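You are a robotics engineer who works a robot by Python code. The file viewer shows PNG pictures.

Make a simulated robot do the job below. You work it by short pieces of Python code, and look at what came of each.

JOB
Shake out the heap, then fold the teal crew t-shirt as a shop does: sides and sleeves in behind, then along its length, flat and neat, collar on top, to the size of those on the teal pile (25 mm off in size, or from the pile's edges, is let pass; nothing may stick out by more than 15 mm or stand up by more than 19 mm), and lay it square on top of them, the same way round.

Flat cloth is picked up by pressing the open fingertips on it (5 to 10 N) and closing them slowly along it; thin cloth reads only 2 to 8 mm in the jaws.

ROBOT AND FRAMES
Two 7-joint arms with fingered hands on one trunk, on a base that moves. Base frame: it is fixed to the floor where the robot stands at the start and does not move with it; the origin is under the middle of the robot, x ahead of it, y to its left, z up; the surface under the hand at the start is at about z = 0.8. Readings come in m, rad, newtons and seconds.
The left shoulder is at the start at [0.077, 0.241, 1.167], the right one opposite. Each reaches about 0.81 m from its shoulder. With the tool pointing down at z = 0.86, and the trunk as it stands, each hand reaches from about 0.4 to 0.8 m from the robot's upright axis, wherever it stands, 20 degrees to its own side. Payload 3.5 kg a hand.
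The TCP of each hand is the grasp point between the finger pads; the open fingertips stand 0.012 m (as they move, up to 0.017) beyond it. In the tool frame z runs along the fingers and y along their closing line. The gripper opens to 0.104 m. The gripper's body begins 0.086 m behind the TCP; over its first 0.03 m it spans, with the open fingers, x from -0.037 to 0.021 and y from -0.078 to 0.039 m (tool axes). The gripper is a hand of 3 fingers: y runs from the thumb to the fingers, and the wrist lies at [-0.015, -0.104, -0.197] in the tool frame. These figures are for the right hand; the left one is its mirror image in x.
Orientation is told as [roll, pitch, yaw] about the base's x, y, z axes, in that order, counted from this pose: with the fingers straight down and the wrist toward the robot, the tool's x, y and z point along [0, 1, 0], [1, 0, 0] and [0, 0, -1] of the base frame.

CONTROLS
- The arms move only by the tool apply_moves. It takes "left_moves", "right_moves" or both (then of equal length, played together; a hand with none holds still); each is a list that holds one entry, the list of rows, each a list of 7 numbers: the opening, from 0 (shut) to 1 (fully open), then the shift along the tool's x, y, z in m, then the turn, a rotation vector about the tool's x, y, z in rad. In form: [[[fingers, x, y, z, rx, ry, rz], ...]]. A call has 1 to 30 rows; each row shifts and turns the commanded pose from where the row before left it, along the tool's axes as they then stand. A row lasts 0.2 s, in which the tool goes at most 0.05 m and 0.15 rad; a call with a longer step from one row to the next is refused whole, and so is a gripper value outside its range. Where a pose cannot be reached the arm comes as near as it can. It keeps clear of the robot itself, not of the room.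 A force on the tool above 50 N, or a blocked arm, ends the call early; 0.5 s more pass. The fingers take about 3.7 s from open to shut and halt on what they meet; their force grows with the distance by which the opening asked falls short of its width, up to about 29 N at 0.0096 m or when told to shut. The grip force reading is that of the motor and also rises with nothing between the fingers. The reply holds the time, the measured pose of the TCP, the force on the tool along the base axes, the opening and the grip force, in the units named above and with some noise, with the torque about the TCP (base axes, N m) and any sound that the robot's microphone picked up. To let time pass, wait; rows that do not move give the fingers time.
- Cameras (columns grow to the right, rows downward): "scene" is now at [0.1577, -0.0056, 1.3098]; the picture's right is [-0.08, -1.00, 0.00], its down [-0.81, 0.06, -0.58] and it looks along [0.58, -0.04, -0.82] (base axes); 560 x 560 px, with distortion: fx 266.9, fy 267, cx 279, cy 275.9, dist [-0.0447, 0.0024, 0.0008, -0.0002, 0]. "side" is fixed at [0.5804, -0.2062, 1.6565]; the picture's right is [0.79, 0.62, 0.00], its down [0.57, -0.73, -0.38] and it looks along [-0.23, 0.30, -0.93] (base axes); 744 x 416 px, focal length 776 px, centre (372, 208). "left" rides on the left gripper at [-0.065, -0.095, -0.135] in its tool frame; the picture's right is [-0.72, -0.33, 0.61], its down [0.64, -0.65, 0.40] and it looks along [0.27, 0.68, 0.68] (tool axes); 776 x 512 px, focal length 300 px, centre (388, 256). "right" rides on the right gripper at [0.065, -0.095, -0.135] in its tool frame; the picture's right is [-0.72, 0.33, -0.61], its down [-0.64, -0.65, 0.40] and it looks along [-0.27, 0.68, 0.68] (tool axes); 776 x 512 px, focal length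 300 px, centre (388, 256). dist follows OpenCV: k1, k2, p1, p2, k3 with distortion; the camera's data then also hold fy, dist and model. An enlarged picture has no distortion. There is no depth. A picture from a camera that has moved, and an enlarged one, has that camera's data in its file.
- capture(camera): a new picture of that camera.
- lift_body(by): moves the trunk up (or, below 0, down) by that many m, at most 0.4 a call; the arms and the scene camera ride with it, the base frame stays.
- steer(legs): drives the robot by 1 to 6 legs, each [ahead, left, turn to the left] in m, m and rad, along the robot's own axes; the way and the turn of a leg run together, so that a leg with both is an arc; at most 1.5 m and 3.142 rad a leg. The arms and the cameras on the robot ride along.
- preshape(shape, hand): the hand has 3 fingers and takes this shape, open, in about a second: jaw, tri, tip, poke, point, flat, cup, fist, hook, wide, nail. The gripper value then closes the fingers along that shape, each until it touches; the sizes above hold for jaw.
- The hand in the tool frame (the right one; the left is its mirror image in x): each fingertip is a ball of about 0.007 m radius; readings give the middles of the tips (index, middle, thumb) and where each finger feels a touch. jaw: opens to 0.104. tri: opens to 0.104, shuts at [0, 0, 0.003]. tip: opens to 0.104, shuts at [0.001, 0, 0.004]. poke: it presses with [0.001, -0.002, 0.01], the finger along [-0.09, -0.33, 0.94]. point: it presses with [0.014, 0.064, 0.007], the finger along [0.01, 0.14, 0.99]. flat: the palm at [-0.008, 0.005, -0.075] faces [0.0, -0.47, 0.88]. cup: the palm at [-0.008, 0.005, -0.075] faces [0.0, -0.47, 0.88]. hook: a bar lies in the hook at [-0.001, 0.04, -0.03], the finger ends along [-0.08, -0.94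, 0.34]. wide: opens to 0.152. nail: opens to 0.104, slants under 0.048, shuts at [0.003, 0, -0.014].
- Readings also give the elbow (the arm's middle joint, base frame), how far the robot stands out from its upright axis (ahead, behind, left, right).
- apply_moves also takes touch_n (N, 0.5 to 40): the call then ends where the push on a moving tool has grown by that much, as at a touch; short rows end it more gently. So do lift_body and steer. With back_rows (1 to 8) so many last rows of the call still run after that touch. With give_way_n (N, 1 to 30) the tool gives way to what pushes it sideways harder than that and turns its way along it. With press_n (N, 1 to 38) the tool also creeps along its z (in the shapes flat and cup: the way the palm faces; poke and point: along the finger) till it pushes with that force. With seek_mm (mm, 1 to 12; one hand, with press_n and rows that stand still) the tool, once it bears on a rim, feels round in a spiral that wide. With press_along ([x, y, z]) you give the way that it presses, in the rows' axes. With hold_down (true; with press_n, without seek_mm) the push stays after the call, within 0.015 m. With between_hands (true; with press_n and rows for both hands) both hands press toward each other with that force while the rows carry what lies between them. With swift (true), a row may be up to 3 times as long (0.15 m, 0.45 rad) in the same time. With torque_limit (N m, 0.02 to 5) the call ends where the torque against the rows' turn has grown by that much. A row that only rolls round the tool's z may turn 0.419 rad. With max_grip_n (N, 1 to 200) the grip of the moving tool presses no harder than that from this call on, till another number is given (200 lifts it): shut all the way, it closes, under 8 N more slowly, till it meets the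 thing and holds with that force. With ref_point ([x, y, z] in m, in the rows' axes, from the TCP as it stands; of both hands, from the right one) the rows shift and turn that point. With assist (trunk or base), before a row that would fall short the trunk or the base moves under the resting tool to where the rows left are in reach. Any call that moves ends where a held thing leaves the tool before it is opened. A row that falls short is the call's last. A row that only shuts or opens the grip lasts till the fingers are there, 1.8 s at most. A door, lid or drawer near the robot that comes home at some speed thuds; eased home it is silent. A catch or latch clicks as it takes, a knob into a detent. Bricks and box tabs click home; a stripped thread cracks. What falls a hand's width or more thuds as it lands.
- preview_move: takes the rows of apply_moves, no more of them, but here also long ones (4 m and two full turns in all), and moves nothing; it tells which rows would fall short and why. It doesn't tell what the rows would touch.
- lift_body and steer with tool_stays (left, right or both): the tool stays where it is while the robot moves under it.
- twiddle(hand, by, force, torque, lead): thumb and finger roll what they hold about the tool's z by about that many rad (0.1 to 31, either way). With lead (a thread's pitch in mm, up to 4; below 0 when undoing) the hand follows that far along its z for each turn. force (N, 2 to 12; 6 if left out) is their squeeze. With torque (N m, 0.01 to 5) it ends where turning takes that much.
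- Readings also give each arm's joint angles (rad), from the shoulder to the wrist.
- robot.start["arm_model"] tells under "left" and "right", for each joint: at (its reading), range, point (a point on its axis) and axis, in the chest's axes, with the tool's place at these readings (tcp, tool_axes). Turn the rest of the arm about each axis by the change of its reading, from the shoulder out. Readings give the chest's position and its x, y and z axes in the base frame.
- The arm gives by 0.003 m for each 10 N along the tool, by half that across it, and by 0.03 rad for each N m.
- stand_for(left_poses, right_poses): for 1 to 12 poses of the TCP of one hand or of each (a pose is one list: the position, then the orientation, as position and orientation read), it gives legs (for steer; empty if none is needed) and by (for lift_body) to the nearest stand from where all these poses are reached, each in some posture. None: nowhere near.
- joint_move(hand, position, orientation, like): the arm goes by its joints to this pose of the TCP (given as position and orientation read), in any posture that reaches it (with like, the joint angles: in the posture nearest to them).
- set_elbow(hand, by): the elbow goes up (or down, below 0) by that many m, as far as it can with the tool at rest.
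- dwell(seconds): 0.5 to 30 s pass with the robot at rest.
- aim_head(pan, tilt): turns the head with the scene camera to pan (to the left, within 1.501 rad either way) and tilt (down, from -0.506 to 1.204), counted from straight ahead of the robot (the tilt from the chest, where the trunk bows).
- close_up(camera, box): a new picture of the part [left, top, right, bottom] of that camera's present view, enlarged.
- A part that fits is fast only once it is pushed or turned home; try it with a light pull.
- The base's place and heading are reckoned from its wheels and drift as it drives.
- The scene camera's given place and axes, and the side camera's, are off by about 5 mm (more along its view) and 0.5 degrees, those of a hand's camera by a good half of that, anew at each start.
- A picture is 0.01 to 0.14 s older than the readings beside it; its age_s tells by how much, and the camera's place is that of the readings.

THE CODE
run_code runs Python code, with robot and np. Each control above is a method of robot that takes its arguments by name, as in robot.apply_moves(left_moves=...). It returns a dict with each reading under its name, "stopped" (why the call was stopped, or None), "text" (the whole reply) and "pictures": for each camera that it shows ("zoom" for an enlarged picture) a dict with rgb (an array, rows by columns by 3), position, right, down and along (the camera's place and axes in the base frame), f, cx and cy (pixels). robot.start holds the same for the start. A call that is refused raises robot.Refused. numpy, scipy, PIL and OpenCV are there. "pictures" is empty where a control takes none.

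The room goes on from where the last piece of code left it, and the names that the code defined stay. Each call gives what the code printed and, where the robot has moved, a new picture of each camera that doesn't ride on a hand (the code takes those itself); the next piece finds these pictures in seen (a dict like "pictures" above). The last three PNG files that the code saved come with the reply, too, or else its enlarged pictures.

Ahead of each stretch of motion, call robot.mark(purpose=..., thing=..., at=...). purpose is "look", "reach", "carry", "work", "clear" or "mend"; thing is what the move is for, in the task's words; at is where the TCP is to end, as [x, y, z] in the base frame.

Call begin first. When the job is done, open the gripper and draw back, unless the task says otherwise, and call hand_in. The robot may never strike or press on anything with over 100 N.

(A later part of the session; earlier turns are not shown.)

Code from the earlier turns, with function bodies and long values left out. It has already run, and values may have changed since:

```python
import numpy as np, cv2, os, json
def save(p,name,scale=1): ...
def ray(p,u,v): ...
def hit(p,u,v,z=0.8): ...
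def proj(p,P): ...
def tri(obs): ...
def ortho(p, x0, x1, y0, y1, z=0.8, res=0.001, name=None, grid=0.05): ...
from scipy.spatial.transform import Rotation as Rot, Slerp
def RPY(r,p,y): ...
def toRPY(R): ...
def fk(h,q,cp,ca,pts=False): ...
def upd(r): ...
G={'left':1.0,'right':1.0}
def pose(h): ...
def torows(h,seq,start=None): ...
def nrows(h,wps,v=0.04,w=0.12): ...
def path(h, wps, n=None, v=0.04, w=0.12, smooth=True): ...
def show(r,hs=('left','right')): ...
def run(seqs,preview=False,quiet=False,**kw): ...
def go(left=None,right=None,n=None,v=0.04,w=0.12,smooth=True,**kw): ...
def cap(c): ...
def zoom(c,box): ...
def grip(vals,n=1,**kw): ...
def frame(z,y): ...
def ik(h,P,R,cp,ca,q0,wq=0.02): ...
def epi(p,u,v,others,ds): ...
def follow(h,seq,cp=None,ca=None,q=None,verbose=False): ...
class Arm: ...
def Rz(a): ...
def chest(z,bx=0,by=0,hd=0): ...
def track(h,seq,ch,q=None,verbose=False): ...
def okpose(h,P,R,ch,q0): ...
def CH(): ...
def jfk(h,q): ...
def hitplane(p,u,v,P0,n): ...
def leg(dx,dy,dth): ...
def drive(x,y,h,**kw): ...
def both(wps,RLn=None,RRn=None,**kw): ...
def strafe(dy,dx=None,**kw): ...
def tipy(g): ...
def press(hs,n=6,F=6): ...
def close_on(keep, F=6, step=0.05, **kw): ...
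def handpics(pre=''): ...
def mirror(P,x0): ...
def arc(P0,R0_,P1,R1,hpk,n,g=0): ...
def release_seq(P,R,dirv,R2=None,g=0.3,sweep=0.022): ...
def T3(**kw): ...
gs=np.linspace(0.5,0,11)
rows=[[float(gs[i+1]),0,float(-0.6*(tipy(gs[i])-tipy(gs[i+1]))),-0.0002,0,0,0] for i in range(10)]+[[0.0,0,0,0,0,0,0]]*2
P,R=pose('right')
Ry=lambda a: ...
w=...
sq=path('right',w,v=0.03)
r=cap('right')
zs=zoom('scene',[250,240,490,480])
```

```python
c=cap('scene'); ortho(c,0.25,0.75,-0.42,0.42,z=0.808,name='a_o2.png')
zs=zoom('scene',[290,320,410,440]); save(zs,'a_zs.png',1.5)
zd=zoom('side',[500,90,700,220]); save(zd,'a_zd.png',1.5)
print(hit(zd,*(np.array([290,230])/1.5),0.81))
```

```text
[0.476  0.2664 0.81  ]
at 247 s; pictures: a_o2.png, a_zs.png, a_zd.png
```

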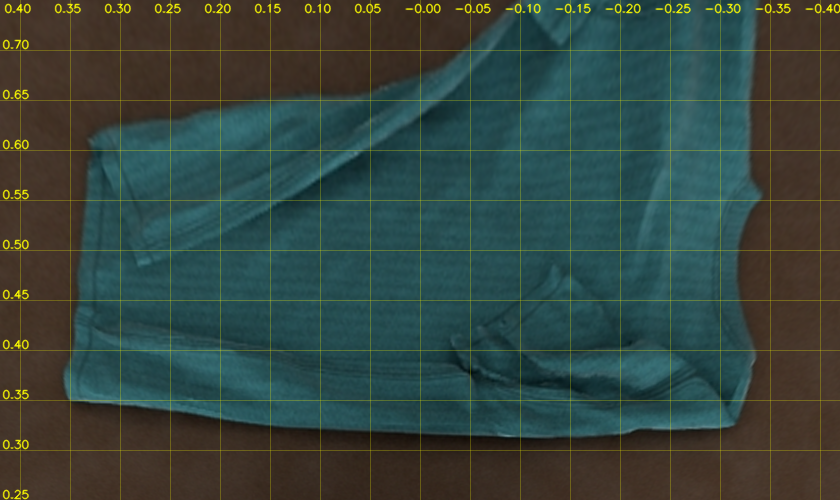

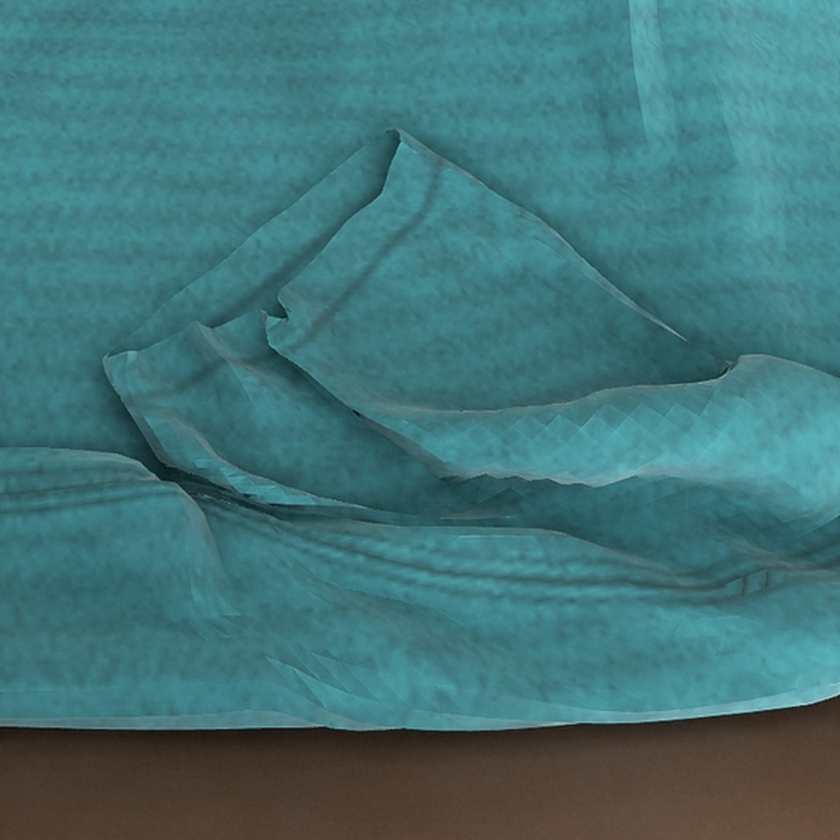

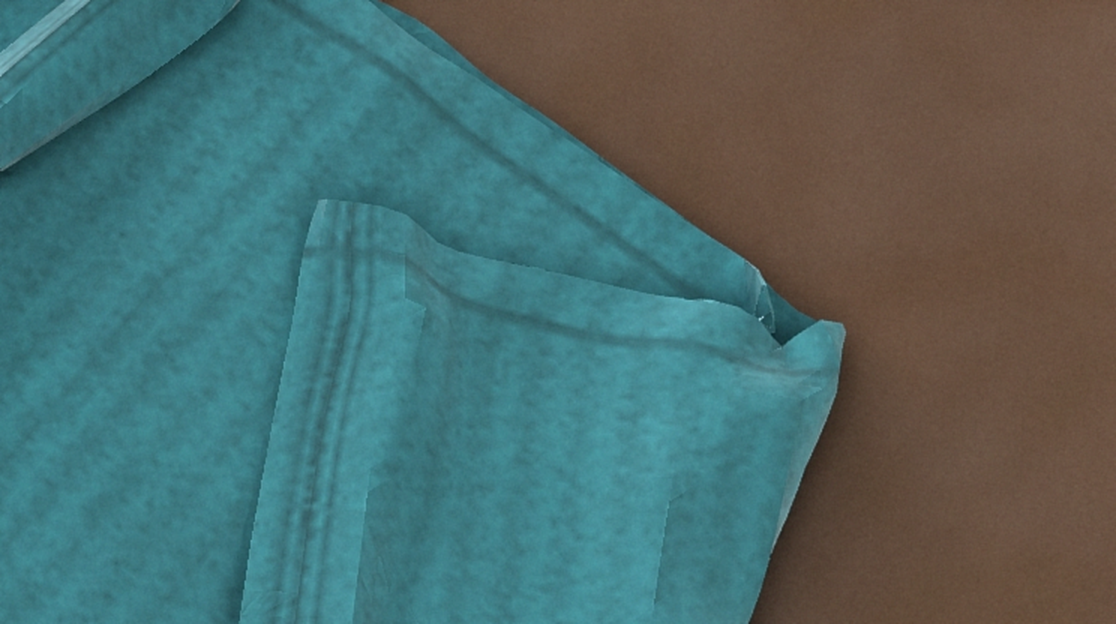

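```python
A=np.array([0.405,-0.053]);B=np.array([0.460,-0.126]); d=B-A; yw=np.arctan2(d[1],d[0]); g=(np.linalg.norm(d)/2-0.007)/0.052
S=np.r_[(A+B)/2,0.8185]; Rb=RPY(0,0,yw); print(S,yw,g)
w=[(S+[0.02,0.12,0.085],RPY(0,0,-0.75),g),(S+[0,0.01,0.04],Rb,g),(S+[0,0,0.012],Rb,g)]
sq=path('left',w,v=0.04)+[(S+[0,0,0.004],Rb,g),(S,Rb,g),(S,Rb,g),(S,Rb,g)]
print(track('left',sq,CH()))
print(track('left',[(S+[0.05,-0.035,0],Rb,g)],CH(),q=track('left',sq,CH())[0]))
r=run({'left':sq},preview=True)
```

```text
[ 0.4325 -0.0895  0.8185] -0.9251070376866121 0.7442328732511425
(array([ 1.1447,  0.1335, -1.349 ,  1.6847,  0.6481, -1.1881,  0.573 ]), np.float64(0.0001694918160379504), np.float64(0.5348853839859673))
(array([ 1.216 , -0.014 , -1.333 ,  1.36  ,  0.7405, -1.0752,  0.4379]), np.float64(0.00010404844319006942), np.float64(0.3873982721626696))
preview 17 rows: every row is in reach
left fingertips at the last pose, as now bent (base frame): [[0.441, -0.112, 0.816], [0.455, -0.102, 0.816], [0.418, -0.072, 0.816]]
at 247 s; pictures: scene, side
```

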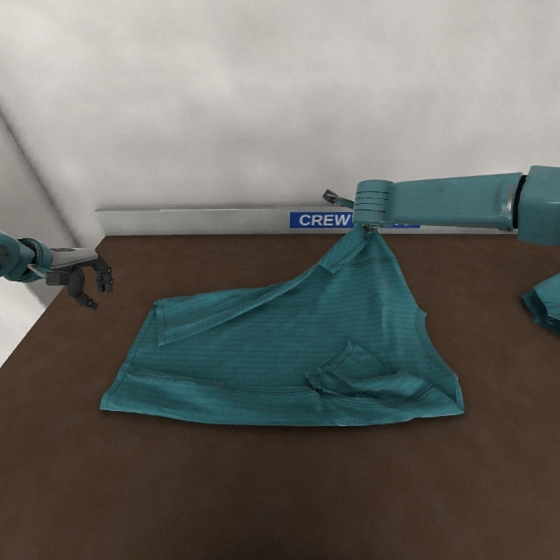

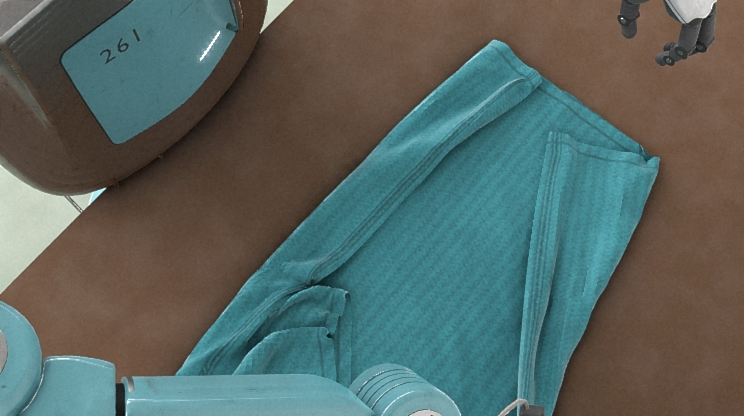

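```python
robot.mark(purpose='mend',thing='near sleeve of the teal t-shirt (smooth it)',at=[float(x) for x in S])
r=run({'left':sq})
print([l for l in r['text'].split('\n') if l.startswith('left')])
l=cap('left'); save(l,'a_l.png')
```

```text
t 250.9 stopped: None
left [0.4322, -0.0896, 0.8193] [0.0, -0.005, -0.925] F [0.0, 0.6, 0.2] w 0.0773 gf 0.1 q [0.923, 0.058, -1.103, 1.691, 0.508, -1.323, 0.354]
  > left_mean force: [-0.13, 0.54, 0.12]
  > right_mean force: [-0.48, -0.17, 0.54]
  > left joints allow a turn about the tool's z of: [1.745, -1.222]
  > stops so far: 2
['left_position: [0.4322, -0.0896, 0.8193]', 'left_orientation: [0.0, -0.005, -0.925]', 'left_force: [0.0, 0.6, 0.2]', 'left_mean force: [-0.13, 0.54, 0.12]', 'left_ft_torque: [-0.09, 0.0, -0.04]', 'left_grip_width: 0.0773', 'left_finger_force: 0.1', 'left_shape: jaw', 'left_fingertips: [[-0.0061, 0.0445, 0.0041], [0.0107, 0.0452, 0.005], [0.0005, -0.0456, 0.0031]]', 'left_joint angles: [0.923, 0.058, -1.103, 1.691, 0.508, -1.323, 0.354]', 'left_elbow: [0.289, 0.256, 0.937]', "left joints allow a turn about the tool's z of: [1.745, -1.222]"]
at 251 s; pictures: scene, side, a_l.png
```

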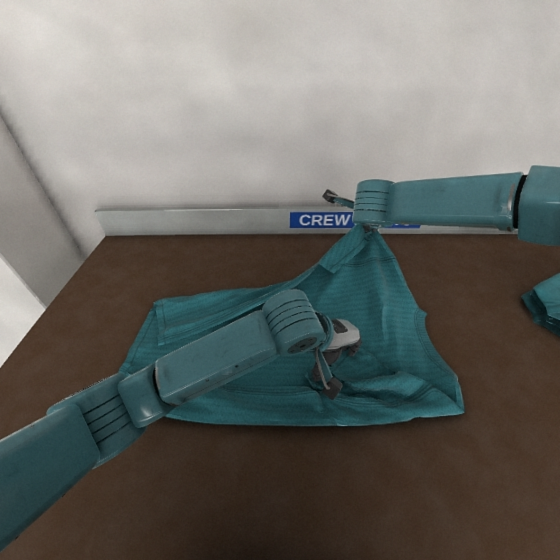

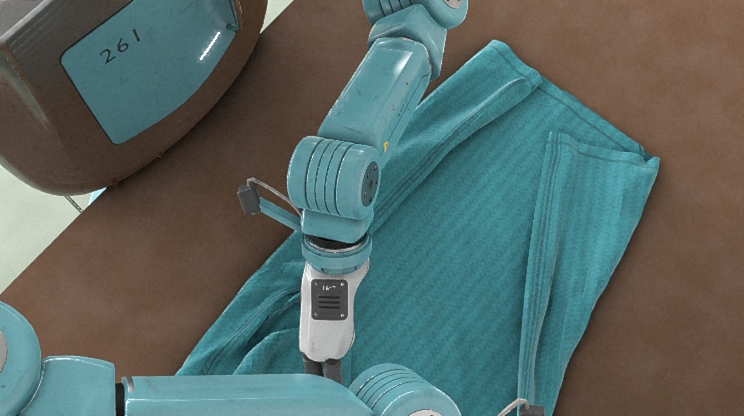

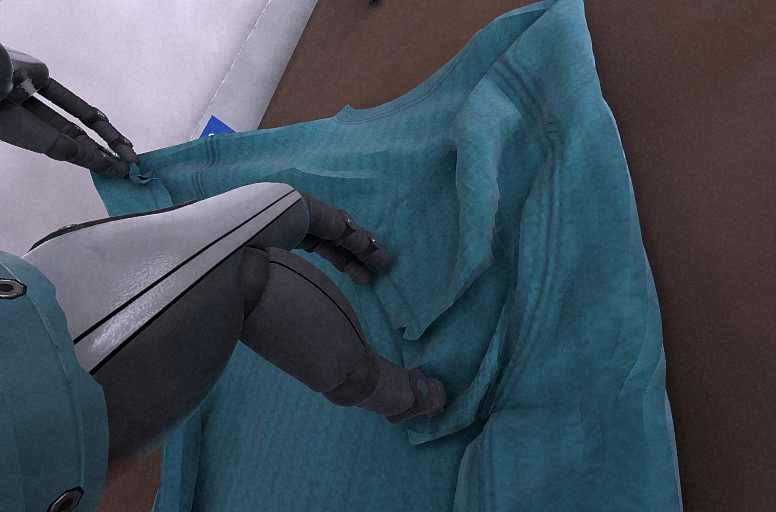

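```python
P,R=pose('left'); dd=np.array([0.040,-0.026,0])
P0=P+[0,0,-0.003]
sq=[(P0,R,G['left'])]+[(P0+dd*s_,R,G['left']) for s_ in (0.12,0.26,0.4,0.55)]
r=run({'left':sq})
l=cap('left'); save(l,'a_l.png')
c=cap('scene'); ortho(c,0.25,0.75,-0.42,0.42,z=0.808,name='a_o2.png')
```

```text
t 252.2 stopped: None
left [0.4539, -0.1035, 0.8167] [0.0, -0.003, -0.927] F [-0.9, 1.1, 0.6] w 0.0781 gf 0.0 q [0.96, 0.002, -1.091, 1.559, 0.529, -1.271, 0.309]
  > left joints allow a turn about the tool's z of: [1.396, -1.047]
  > stops so far: 2
at 252 s; pictures: scene, side, a_l.png, a_o2.png
```

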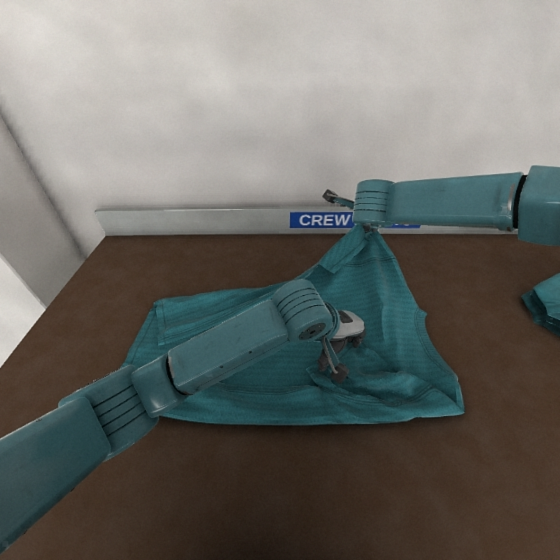

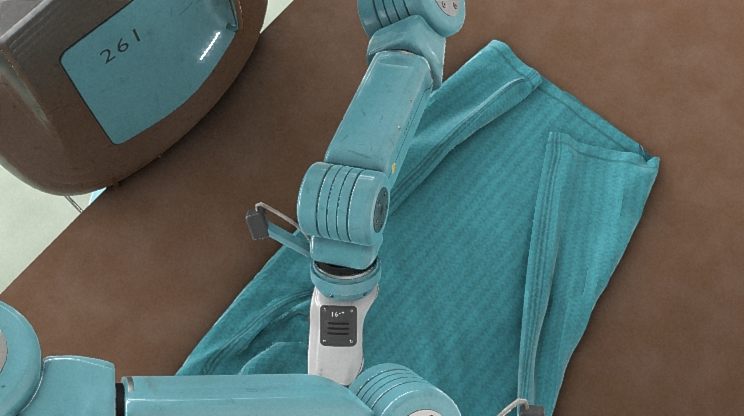

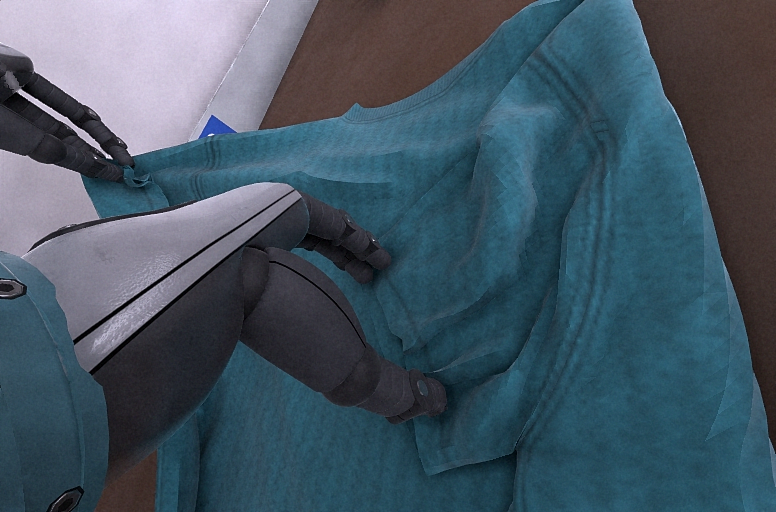

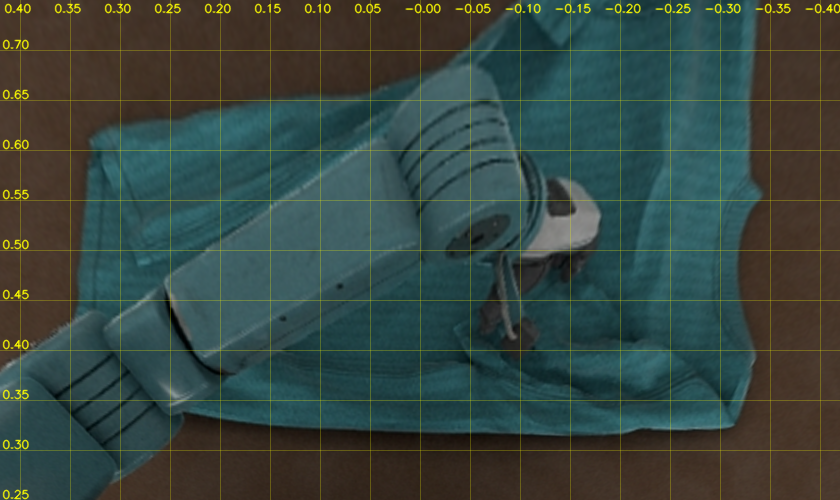

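```python
P,R=pose('left'); dd=np.array([0.033,-0.014,0])
sq=[(P+dd*s_,R,G['left']) for s_ in (0.15,0.35,0.55,0.75,0.9,1.0)]
r=run({'left':sq})
l=cap('left'); save(l,'a_l.png')
c=cap('scene'); ortho(c,0.25,0.75,-0.42,0.42,z=0.808,name='a_o2.png')
```

```text
t 254.2 stopped: None
left [0.4872, -0.1182, 0.8169] [0.0, -0.005, -0.927] F [-0.9, 0.8, 0.6] w 0.0777 gf 0.0 q [1.098, -0.035, -1.166, 1.368, 0.644, -1.152, 0.309]
  > left joints allow a turn about the tool's z of: [1.047, -1.222]
  > stops so far: 2
at 254 s; pictures: scene, side, a_l.png, a_o2.png
```

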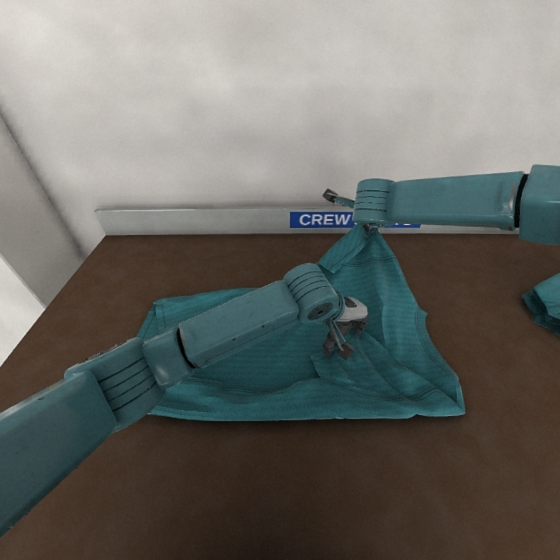

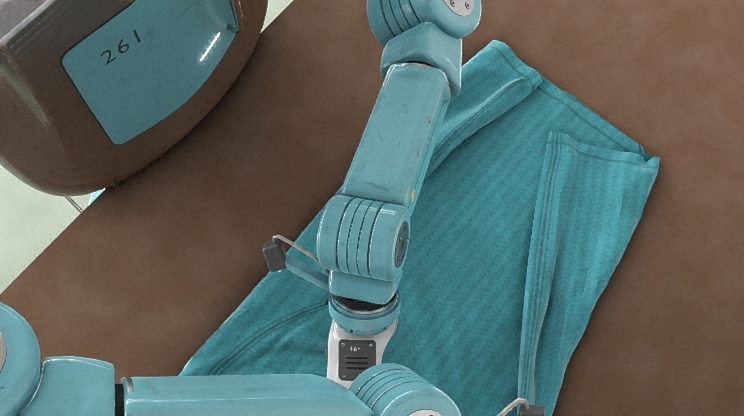

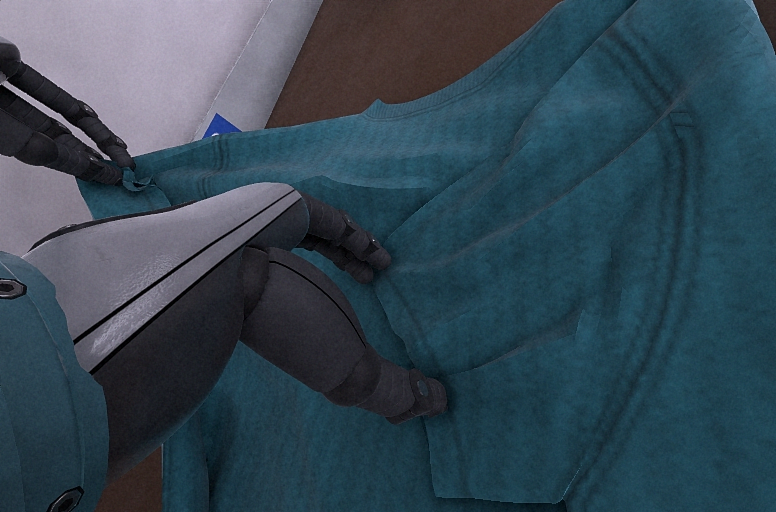

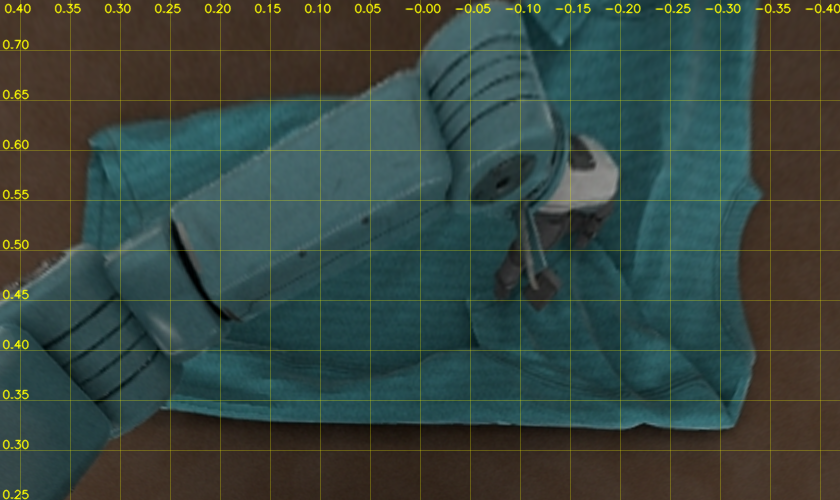

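```python
P,R=pose('left')
Rh=RPY(0,0,-0.1); Hh=np.array([0.522,0.262,0.818])
wl=[(P+[0,0,0.03],R,G['left']),(P+[-0.005,0.07,0.07],RPY(0,0,-0.8),0.7),(Hh+[-0.01,-0.08,0.07],RPY(0,0,-0.25),0.45),(Hh+[0,0,0.035],Rh,0.45)]
sl=path('left',wl,n=20)
PR,RR=pose('right')
wr=[([0.65,-0.197,0.945],Ry(-0.3)@RPY(0,0,-0.92),0),([0.565,-0.187,0.915],Ry(-0.15)@RPY(0,0,-1.08),0),([0.49,-0.18,0.878],Ry(-0.03)@RPY(0,0,-1.2),0),([0.445,-0.177,0.852],RPY(-0.05,0,-1.28),0)]
sr=[(PR,RR,0)]*5+path('right',wr,n=15)
print(track('left',sl,CH()),track('right',sr,CH()))
r=run({'left':sl,'right':sr},preview=True)
if 'every row' in r['text']:
    robot.mark(purpose='mend',thing='far sleeve of the teal t-shirt (fold it in again)',at=[0.445,-0.177,0.852])
    run({'left':sl,'right':sr})
    c=cap('scene'); ortho(c,0.25,0.75,-0.42,0.42,z=0.808,name='a_o2.png')
    r=cap('right'); save(r,'a_r.png'); l=cap('left'); save(l,'a_l.png')
```

```text
(array([ 1.1349,  0.9886, -1.1563,  2.0127,  0.7136, -1.2077,  0.9662]), np.float64(0.00010544486457980792), np.float64(0.5005777168152048)) (array([ 1.9159,  0.4092, -2.1107,  1.8909, -1.7959,  1.6828, -0.4242]), np.float64(0.000298292115663698), np.float64(0.32432098416032895))
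preview 20 rows: every row is in reach
left fingertips at the last pose, as now bent (base frame): [[0.567, 0.251, 0.849], [0.569, 0.268, 0.849], [0.476, 0.266, 0.85]]
right fingertips at the last pose, as now bent (base frame): [[0.455, -0.184, 0.85], [0.436, -0.187, 0.852], [0.446, -0.174, 0.852]]
t 258.9 stopped: None
left [0.5223, 0.2626, 0.8531] [0.002, 0.0, -0.101] F [-0.1, 0.3, 0.1] w 0.0459 gf 0.2 q [0.826, 0.855, -0.745, 2.011, 0.634, -1.36, 0.764]
right [0.4445, -0.1776, 0.8527] [-0.054, 0.007, -1.278] F [0.1, 0.5, 0.8] w 0.0037 gf 28.9 q [1.904, 0.422, -2.091, 1.894, -1.805, 1.695, -0.436]
  > left joints allow a turn about the tool's z of: [3.491, -0.873]
  > right joints allow a turn about the tool's z of: [4.014, -1.92]
  > stops so far: 2
at 259 s; pictures: scene, side, a_o2.png, a_r.png, a_l.png
```

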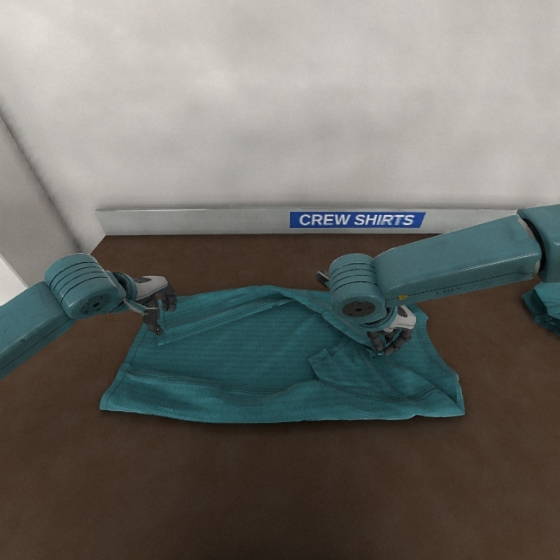

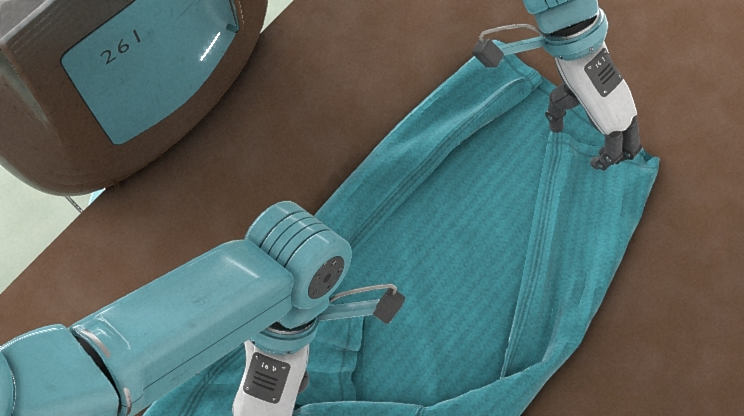

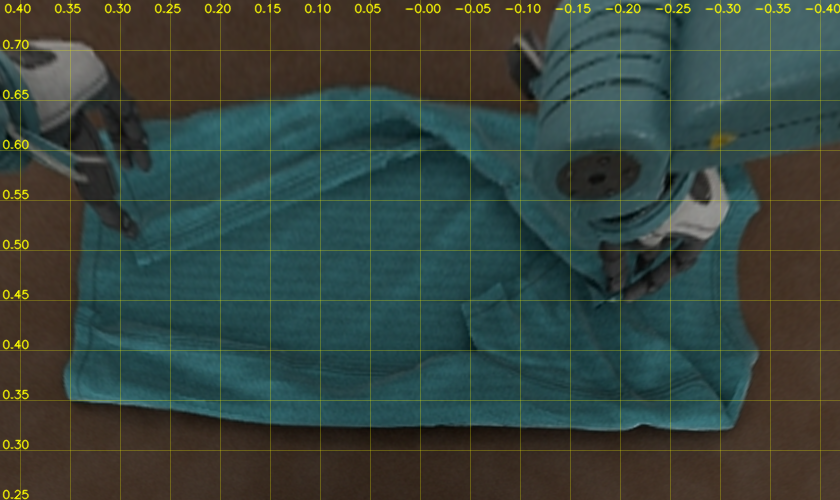

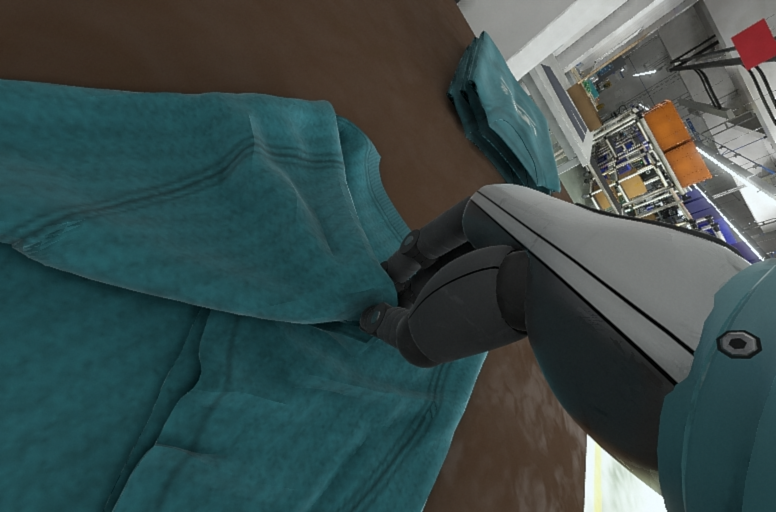

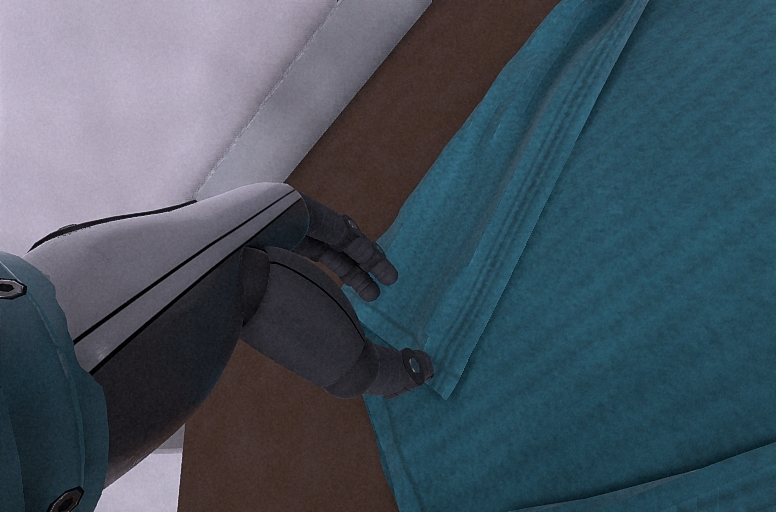

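```python
for u,v in [(330,101),(240,93),(120,88),(0,80),(380,160),(15,245)]: print((u,v),hit(r,u,v,0.812).round(3))
print('hem corner',hit(l,447,398,0.808).round(3))
P,R=pose('left')
S=np.array([0.525,0.258,0.8163]); Rh=RPY(0,0,-0.02)
sq=[(S+[0,0,0.018],RPY(0,0,-0.06),0.45),(S+[0,0,0.005],Rh,0.45),(S,Rh,0.45)]
dd=np.array([0.022,0.050,0])
sq+=[(S+dd*s_,RPY(0,0,-0.02-0.22*s_),0.45) for s_ in (0.08,0.22,0.4,0.6,0.8,0.93,1.0)]
robot.mark(purpose='mend',thing='far hem corner of the teal t-shirt (draw it taut)',at=[float(x) for x in S+dd])
run({'left':sq})
c=cap('scene'); ortho(c,0.25,0.75,-0.42,0.42,z=0.808,name='a_o2.png')
r=cap('right'); save(r,'a_r.png'); l=cap('left'); save(l,'a_l.png')
```

```text
(330, 101) [ 0.611 -0.312  0.812]
(240, 93) [ 0.623 -0.223  0.812]
(120, 88) [ 0.629 -0.152  0.812]
(0, 80) [ 0.634 -0.11   0.812]
(380, 160) [ 0.542 -0.327  0.812]
(15, 245) [ 0.561 -0.08   0.812]
hem corner [0.485 0.28  0.808]
t 261.5 stopped: None
left [0.547, 0.3074, 0.8167] [0.0, 0.0, -0.237] F [-0.4, -0.4, 1.1] w 0.0477 gf 0.1 q [0.792, 0.923, -0.742, 1.803, 0.787, -1.086, 0.471]
  > left joints allow a turn about the tool's z of: [2.094, -1.396]
  > stops so far: 2
at 261 s; pictures: scene, side, a_o2.png, a_r.png, a_l.png
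```

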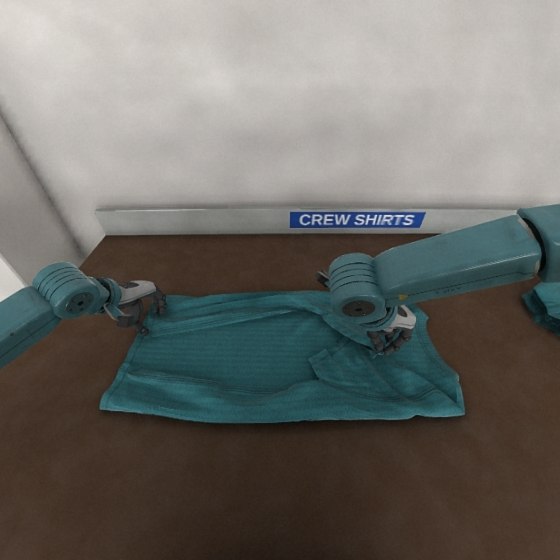

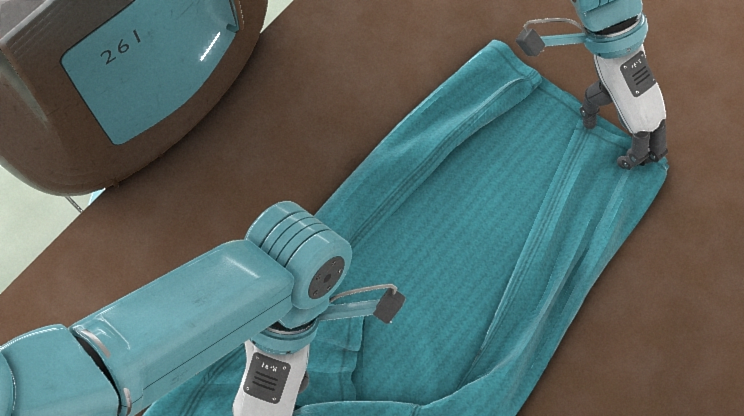

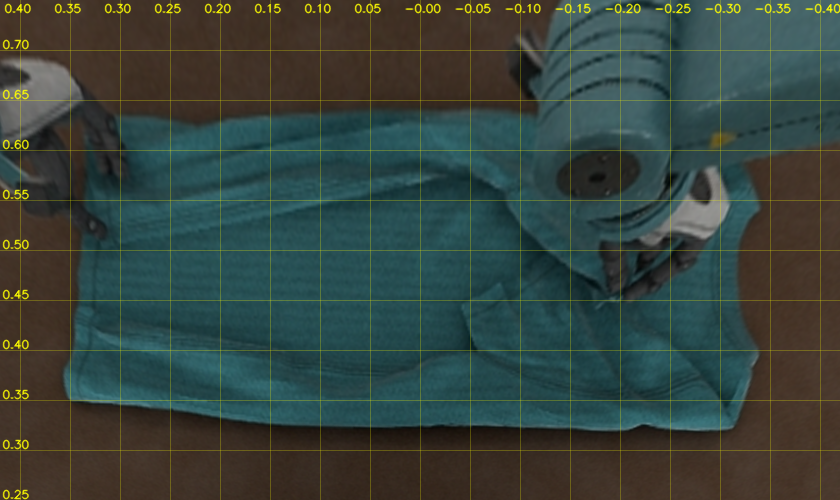

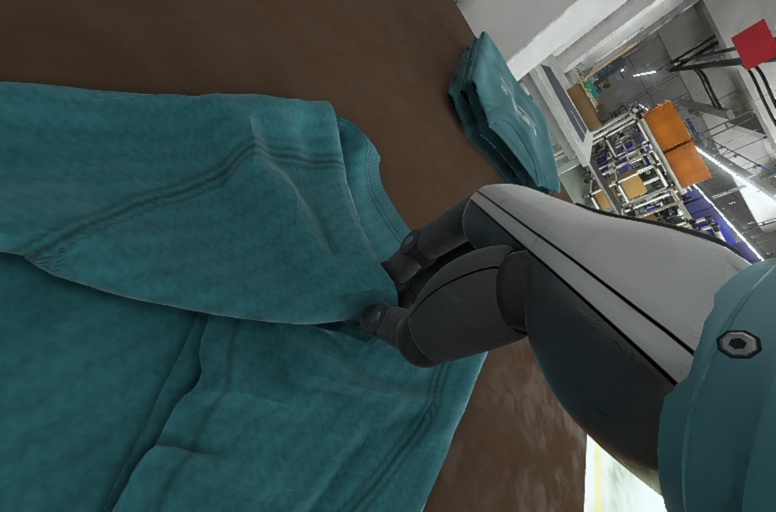

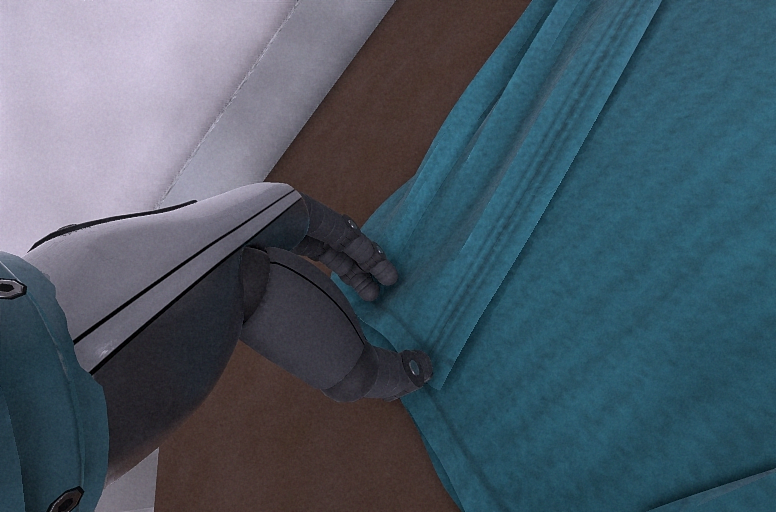

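```python
P,R=pose('right')
Pd=np.array([0.419,-0.170,0.829])
robot.mark(purpose='work',thing='far sleeve of the teal t-shirt',at=[float(x) for x in Pd])
go(right=[([0.426,-0.172,0.841],RPY(-0.03,0,-1.33),0),(Pd,RPY(-0.03,0,-1.36),0)],v=0.012)
c=cap('scene'); ortho(c,0.25,0.75,-0.42,0.42,z=0.808,name='a_o2.png')
r=cap('right'); save(r,'a_r.png')
```

```text
t 262.8 stopped: None
right [0.4193, -0.1696, 0.8286] [-0.026, -0.002, -1.36] F [0.5, -0.3, -0.2] w 0.0037 gf 28.9 q [1.838, 0.393, -2.103, 1.934, -1.813, 1.71, -0.25]
  > right joints allow a turn about the tool's z of: [3.84, -2.094]
  > stops so far: 2
at 263 s; pictures: scene, side, a_o2.png, a_r.png
```

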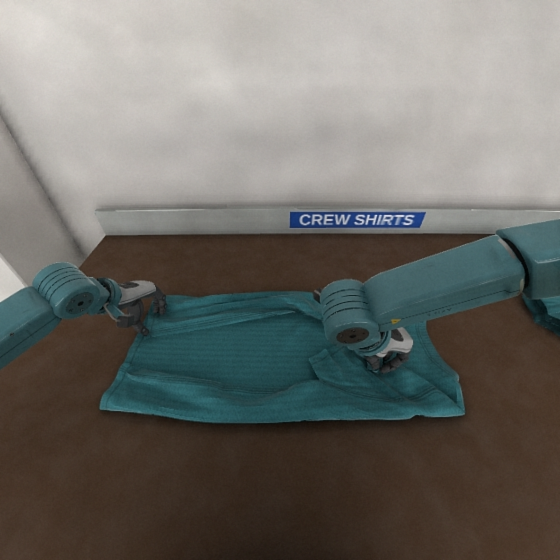

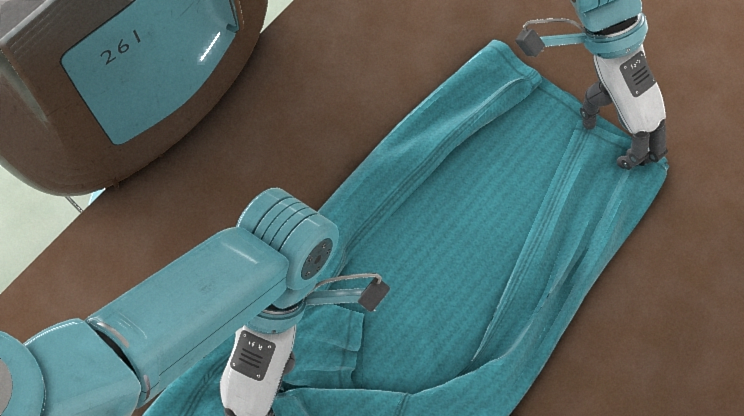

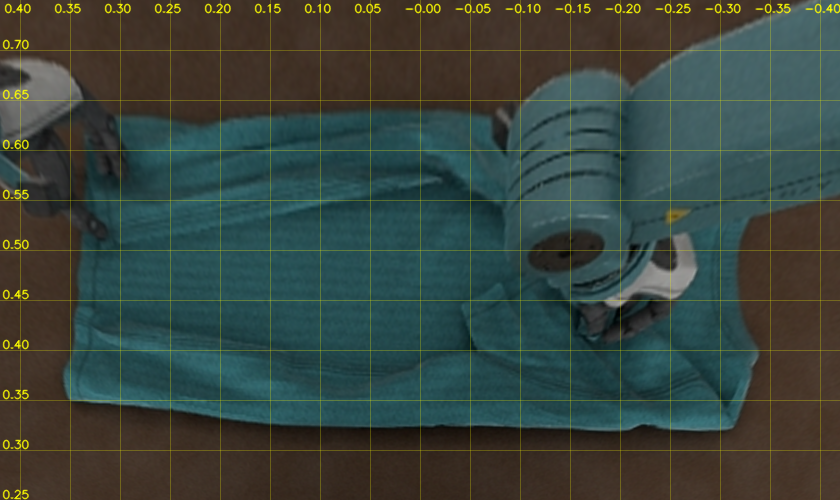

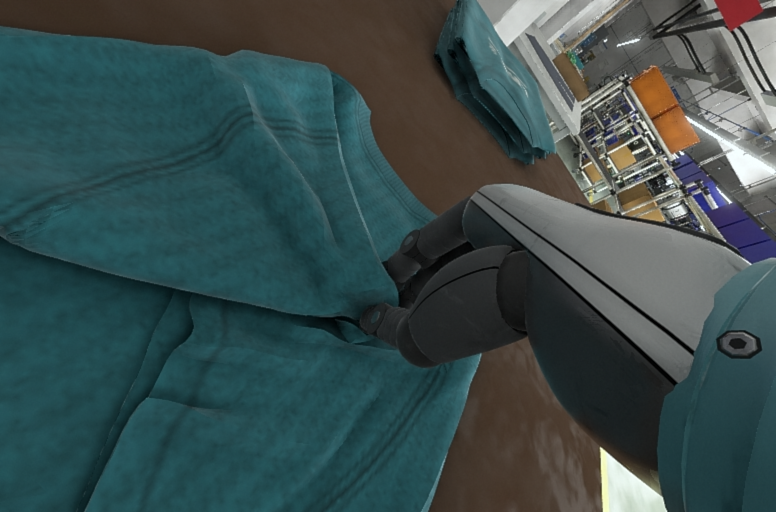

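```python
for u,v in [(328,66),(240,52),(120,42),(0,28),(5,238)]: print((u,v),hit(r,u,v,0.814).round(3))
P,R=pose('right')
sr=release_seq(P,R,R[:,1]*np.array([1,1,0]),sweep=0.015)
E=sr[-1][0]
sr+=[(E+[0.0,-0.03,0.025],RPY(0,0,-1.25),0.35),(E+[0.0,-0.07,0.04],RPY(0,0,-1.15),0.4),(E+[0.0,-0.11,0.045],RPY(0,0,-1.05),0.4),(E+[0.0,-0.15,0.045],RPY(0,0,-0.95),0.4)]
PL,RL=pose('left')
sl=[(PL,RL,0.45)]*5+path('left',[(PL+[0,0,0.03],RL,0.45),(PL+[0,-0.05,0.075],RPY(0,0,-0.45),0.5),([0.54,0.19,0.91],RPY(0,0,-0.7),0.55)],n=9)
print(track('left',sl,CH()),track('right',sr,CH()),sr[-1][0])
r=run({'left':sl,'right':sr},preview=True)
if 'every row' in r['text']:
    robot.mark(purpose='clear',thing='far sleeve of the teal t-shirt',at=[float(x) for x in sr[-1][0]])
    run({'left':sl,'right':sr})
    zs=zoom('scene',[200,230,480,510]); ortho(zs,0.25,0.70,-0.40,0.15,z=0.812,res=0.0006,name='a_o.png')
    c=cap('scene'); ortho(c,0.25,0.75,-0.42,0.42,z=0.808,name='a_o2.png')
    l=cap('left'); save(l,'a_l.png')
```

```text
(328, 66) [ 0.594 -0.317  0.814]
(240, 52) [ 0.609 -0.234  0.814]
(120, 42) [ 0.615 -0.165  0.814]
(0, 28) [ 0.621 -0.125  0.814]
(5, 238) [ 0.537 -0.079  0.814]
(array([ 1.1283,  0.7694, -0.8742,  1.8391,  1.0828, -1.2568,  0.1839]), np.float64(3.488985198877741e-05), np.float64(0.6741561580832616)) (array([ 2.2055,  1.1796, -2.0844,  2.278 , -2.0867,  1.6617, -1.1481]), np.float64(0.0002287356298381871), np.float64(0.23527270697934544)) [ 0.4238 -0.3406  0.9536]
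preview 14 rows: every row is in reach
left fingertips at the last pose, as now bent (base frame): [[0.559, 0.165, 0.906], [0.57, 0.178, 0.906], [0.516, 0.21, 0.907]]
right fingertips at the last pose, as now bent (base frame): [[0.436, -0.344, 0.951], [0.419, -0.353, 0.952], [0.424, -0.338, 0.953]]
t 266.1 stopped: None
left [0.5398, 0.1901, 0.9095] [0.003, -0.002, -0.702] F [-0.2, 1.0, 0.0] w 0.0566 gf 0.0 q [1.063, 0.731, -0.794, 1.834, 1.044, -1.299, 0.148]
right [0.4243, -0.3413, 0.9535] [-0.005, 0.003, -0.948] F [-0.2, 0.9, 0.3] w 0.0392 gf 0.1 q [2.257, 1.161, -2.162, 2.267, -2.079, 1.627, -1.138]
  > left joints allow a turn about the tool's z of: [2.793, -2.967]
  > right joints allow a turn about the tool's z of: [4.712, -1.222]
  > stops so far: 2
at 266 s; pictures: scene, side, a_o.png, a_o2.png, a_l.png
```

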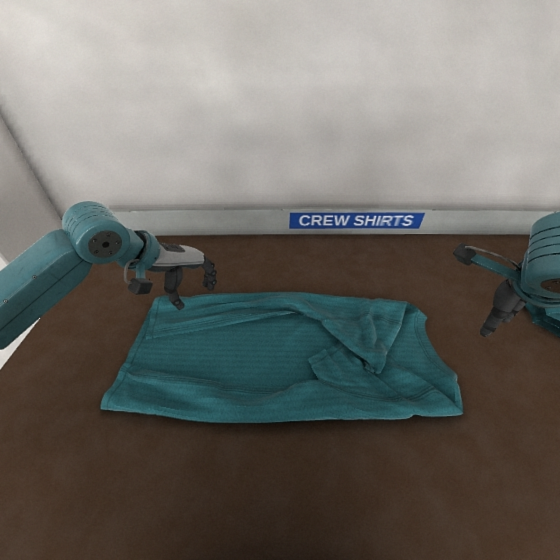

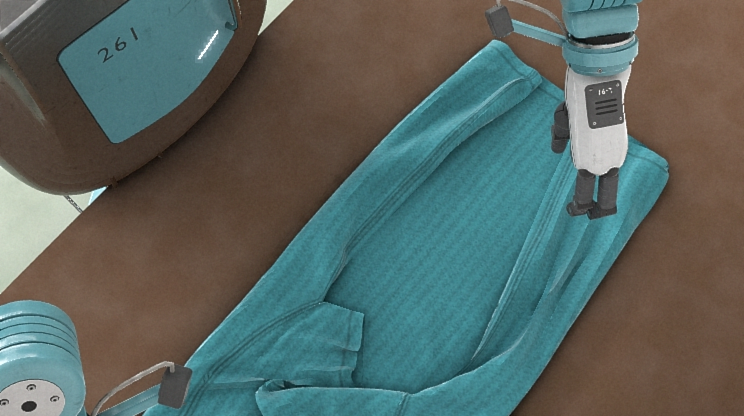

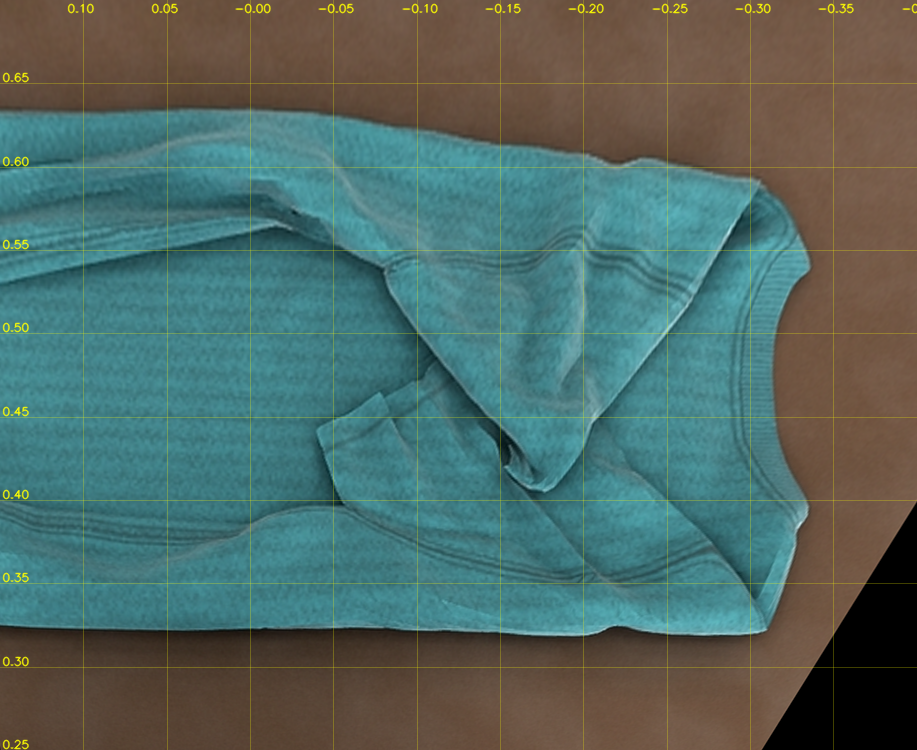

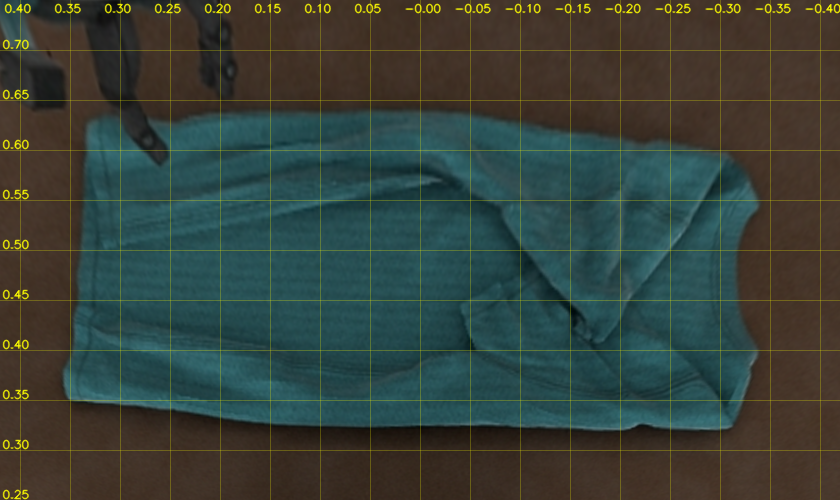

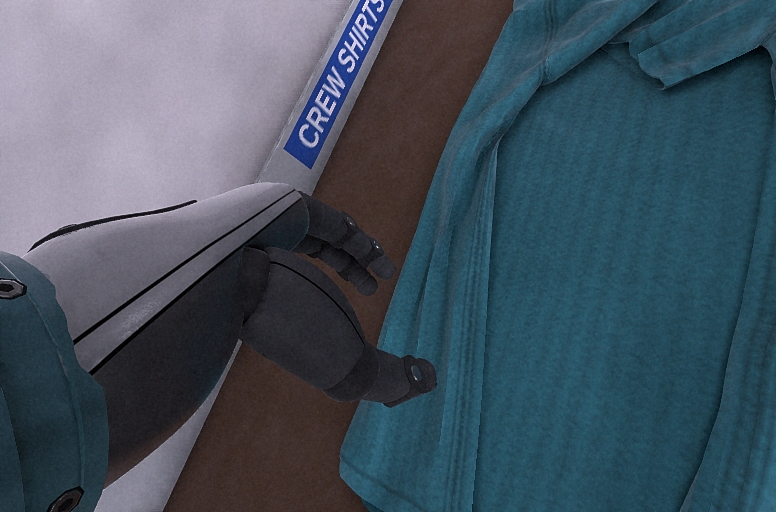

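```python
def two(A,B,z):
    A=np.array(A);B=np.array(B);d=B-A
    return np.r_[(A+B)/2,z],RPY(0,0,np.arctan2(d[1],d[0])),float((np.linalg.norm(d)/2-0.007)/0.052)
def slide(A,B,dA,dB,z,n=7):
    out=[]
    for i in range(1,n+1):
        s_=(1-np.cos(np.pi*i/n))/2*0.5+0.5*i/n
        P,R,g=two(np.array(A)+np.array(dA)*s_,np.array(B)+np.array(dB)*s_,z);out.append((P,R,two(A,B,z)[2]))
    return out
A=(0.554,0.088);B=(0.573,0.006)
S,Rs,g=two(A,B,0.8163)
sq=path('left',[(S+[-0.005,0.02,0.055],Rs,g),(S+[0,0,0.018],Rs,g)],v=0.035)+[(S+[0,0,0.005],Rs,g),(S,Rs,g)]+slide(A,B,(-0.04,0.0),(-0.058,-0.002),0.8163)
print(track('left',sq,CH()),g)
r=run({'left':sq},preview=True)
if 'every row' in r['text']:
    robot.mark(purpose='work',thing='far side of the teal t-shirt (smooth the flap)',at=[float(x) for x in sq[-1][0]])
    run({'left':sq})
    c=cap('scene'); ortho(c,0.25,0.75,-0.42,0.42,z=0.808,name='a_o2.png')
    s=cap('side'); ortho(s,0.25,0.75,-0.42,0.42,z=0.808,name='a_o3.png')
    l=cap('left'); save(l,'a_l.png')
```

```text
(array([ 1.1591,  0.3535, -1.0834,  1.3401,  1.4166, -1.1847, -0.7748]), np.float64(3.5613868574088805e-05), np.float64(0.7549263943690732)) 0.6747350196738062
preview 16 rows: every row is in reach
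left fingertips at the last pose, as now bent (base frame): [[0.508, 0.011, 0.813], [0.525, 0.011, 0.813], [0.513, 0.082, 0.814]]
t 269.6 stopped: None
left [0.5135, 0.0462, 0.8168] [-0.002, -0.003, -1.56] F [0.0, 0.1, -0.2] w 0.0718 gf 0.1 q [1.114, 0.333, -0.99, 1.358, 1.354, -1.25, -0.777]
  > left joints allow a turn about the tool's z of: [1.047, -2.269]
  > stops so far: 2
at 270 s; pictures: scene, side, a_o2.png, a_o3.png, a_l.png
```

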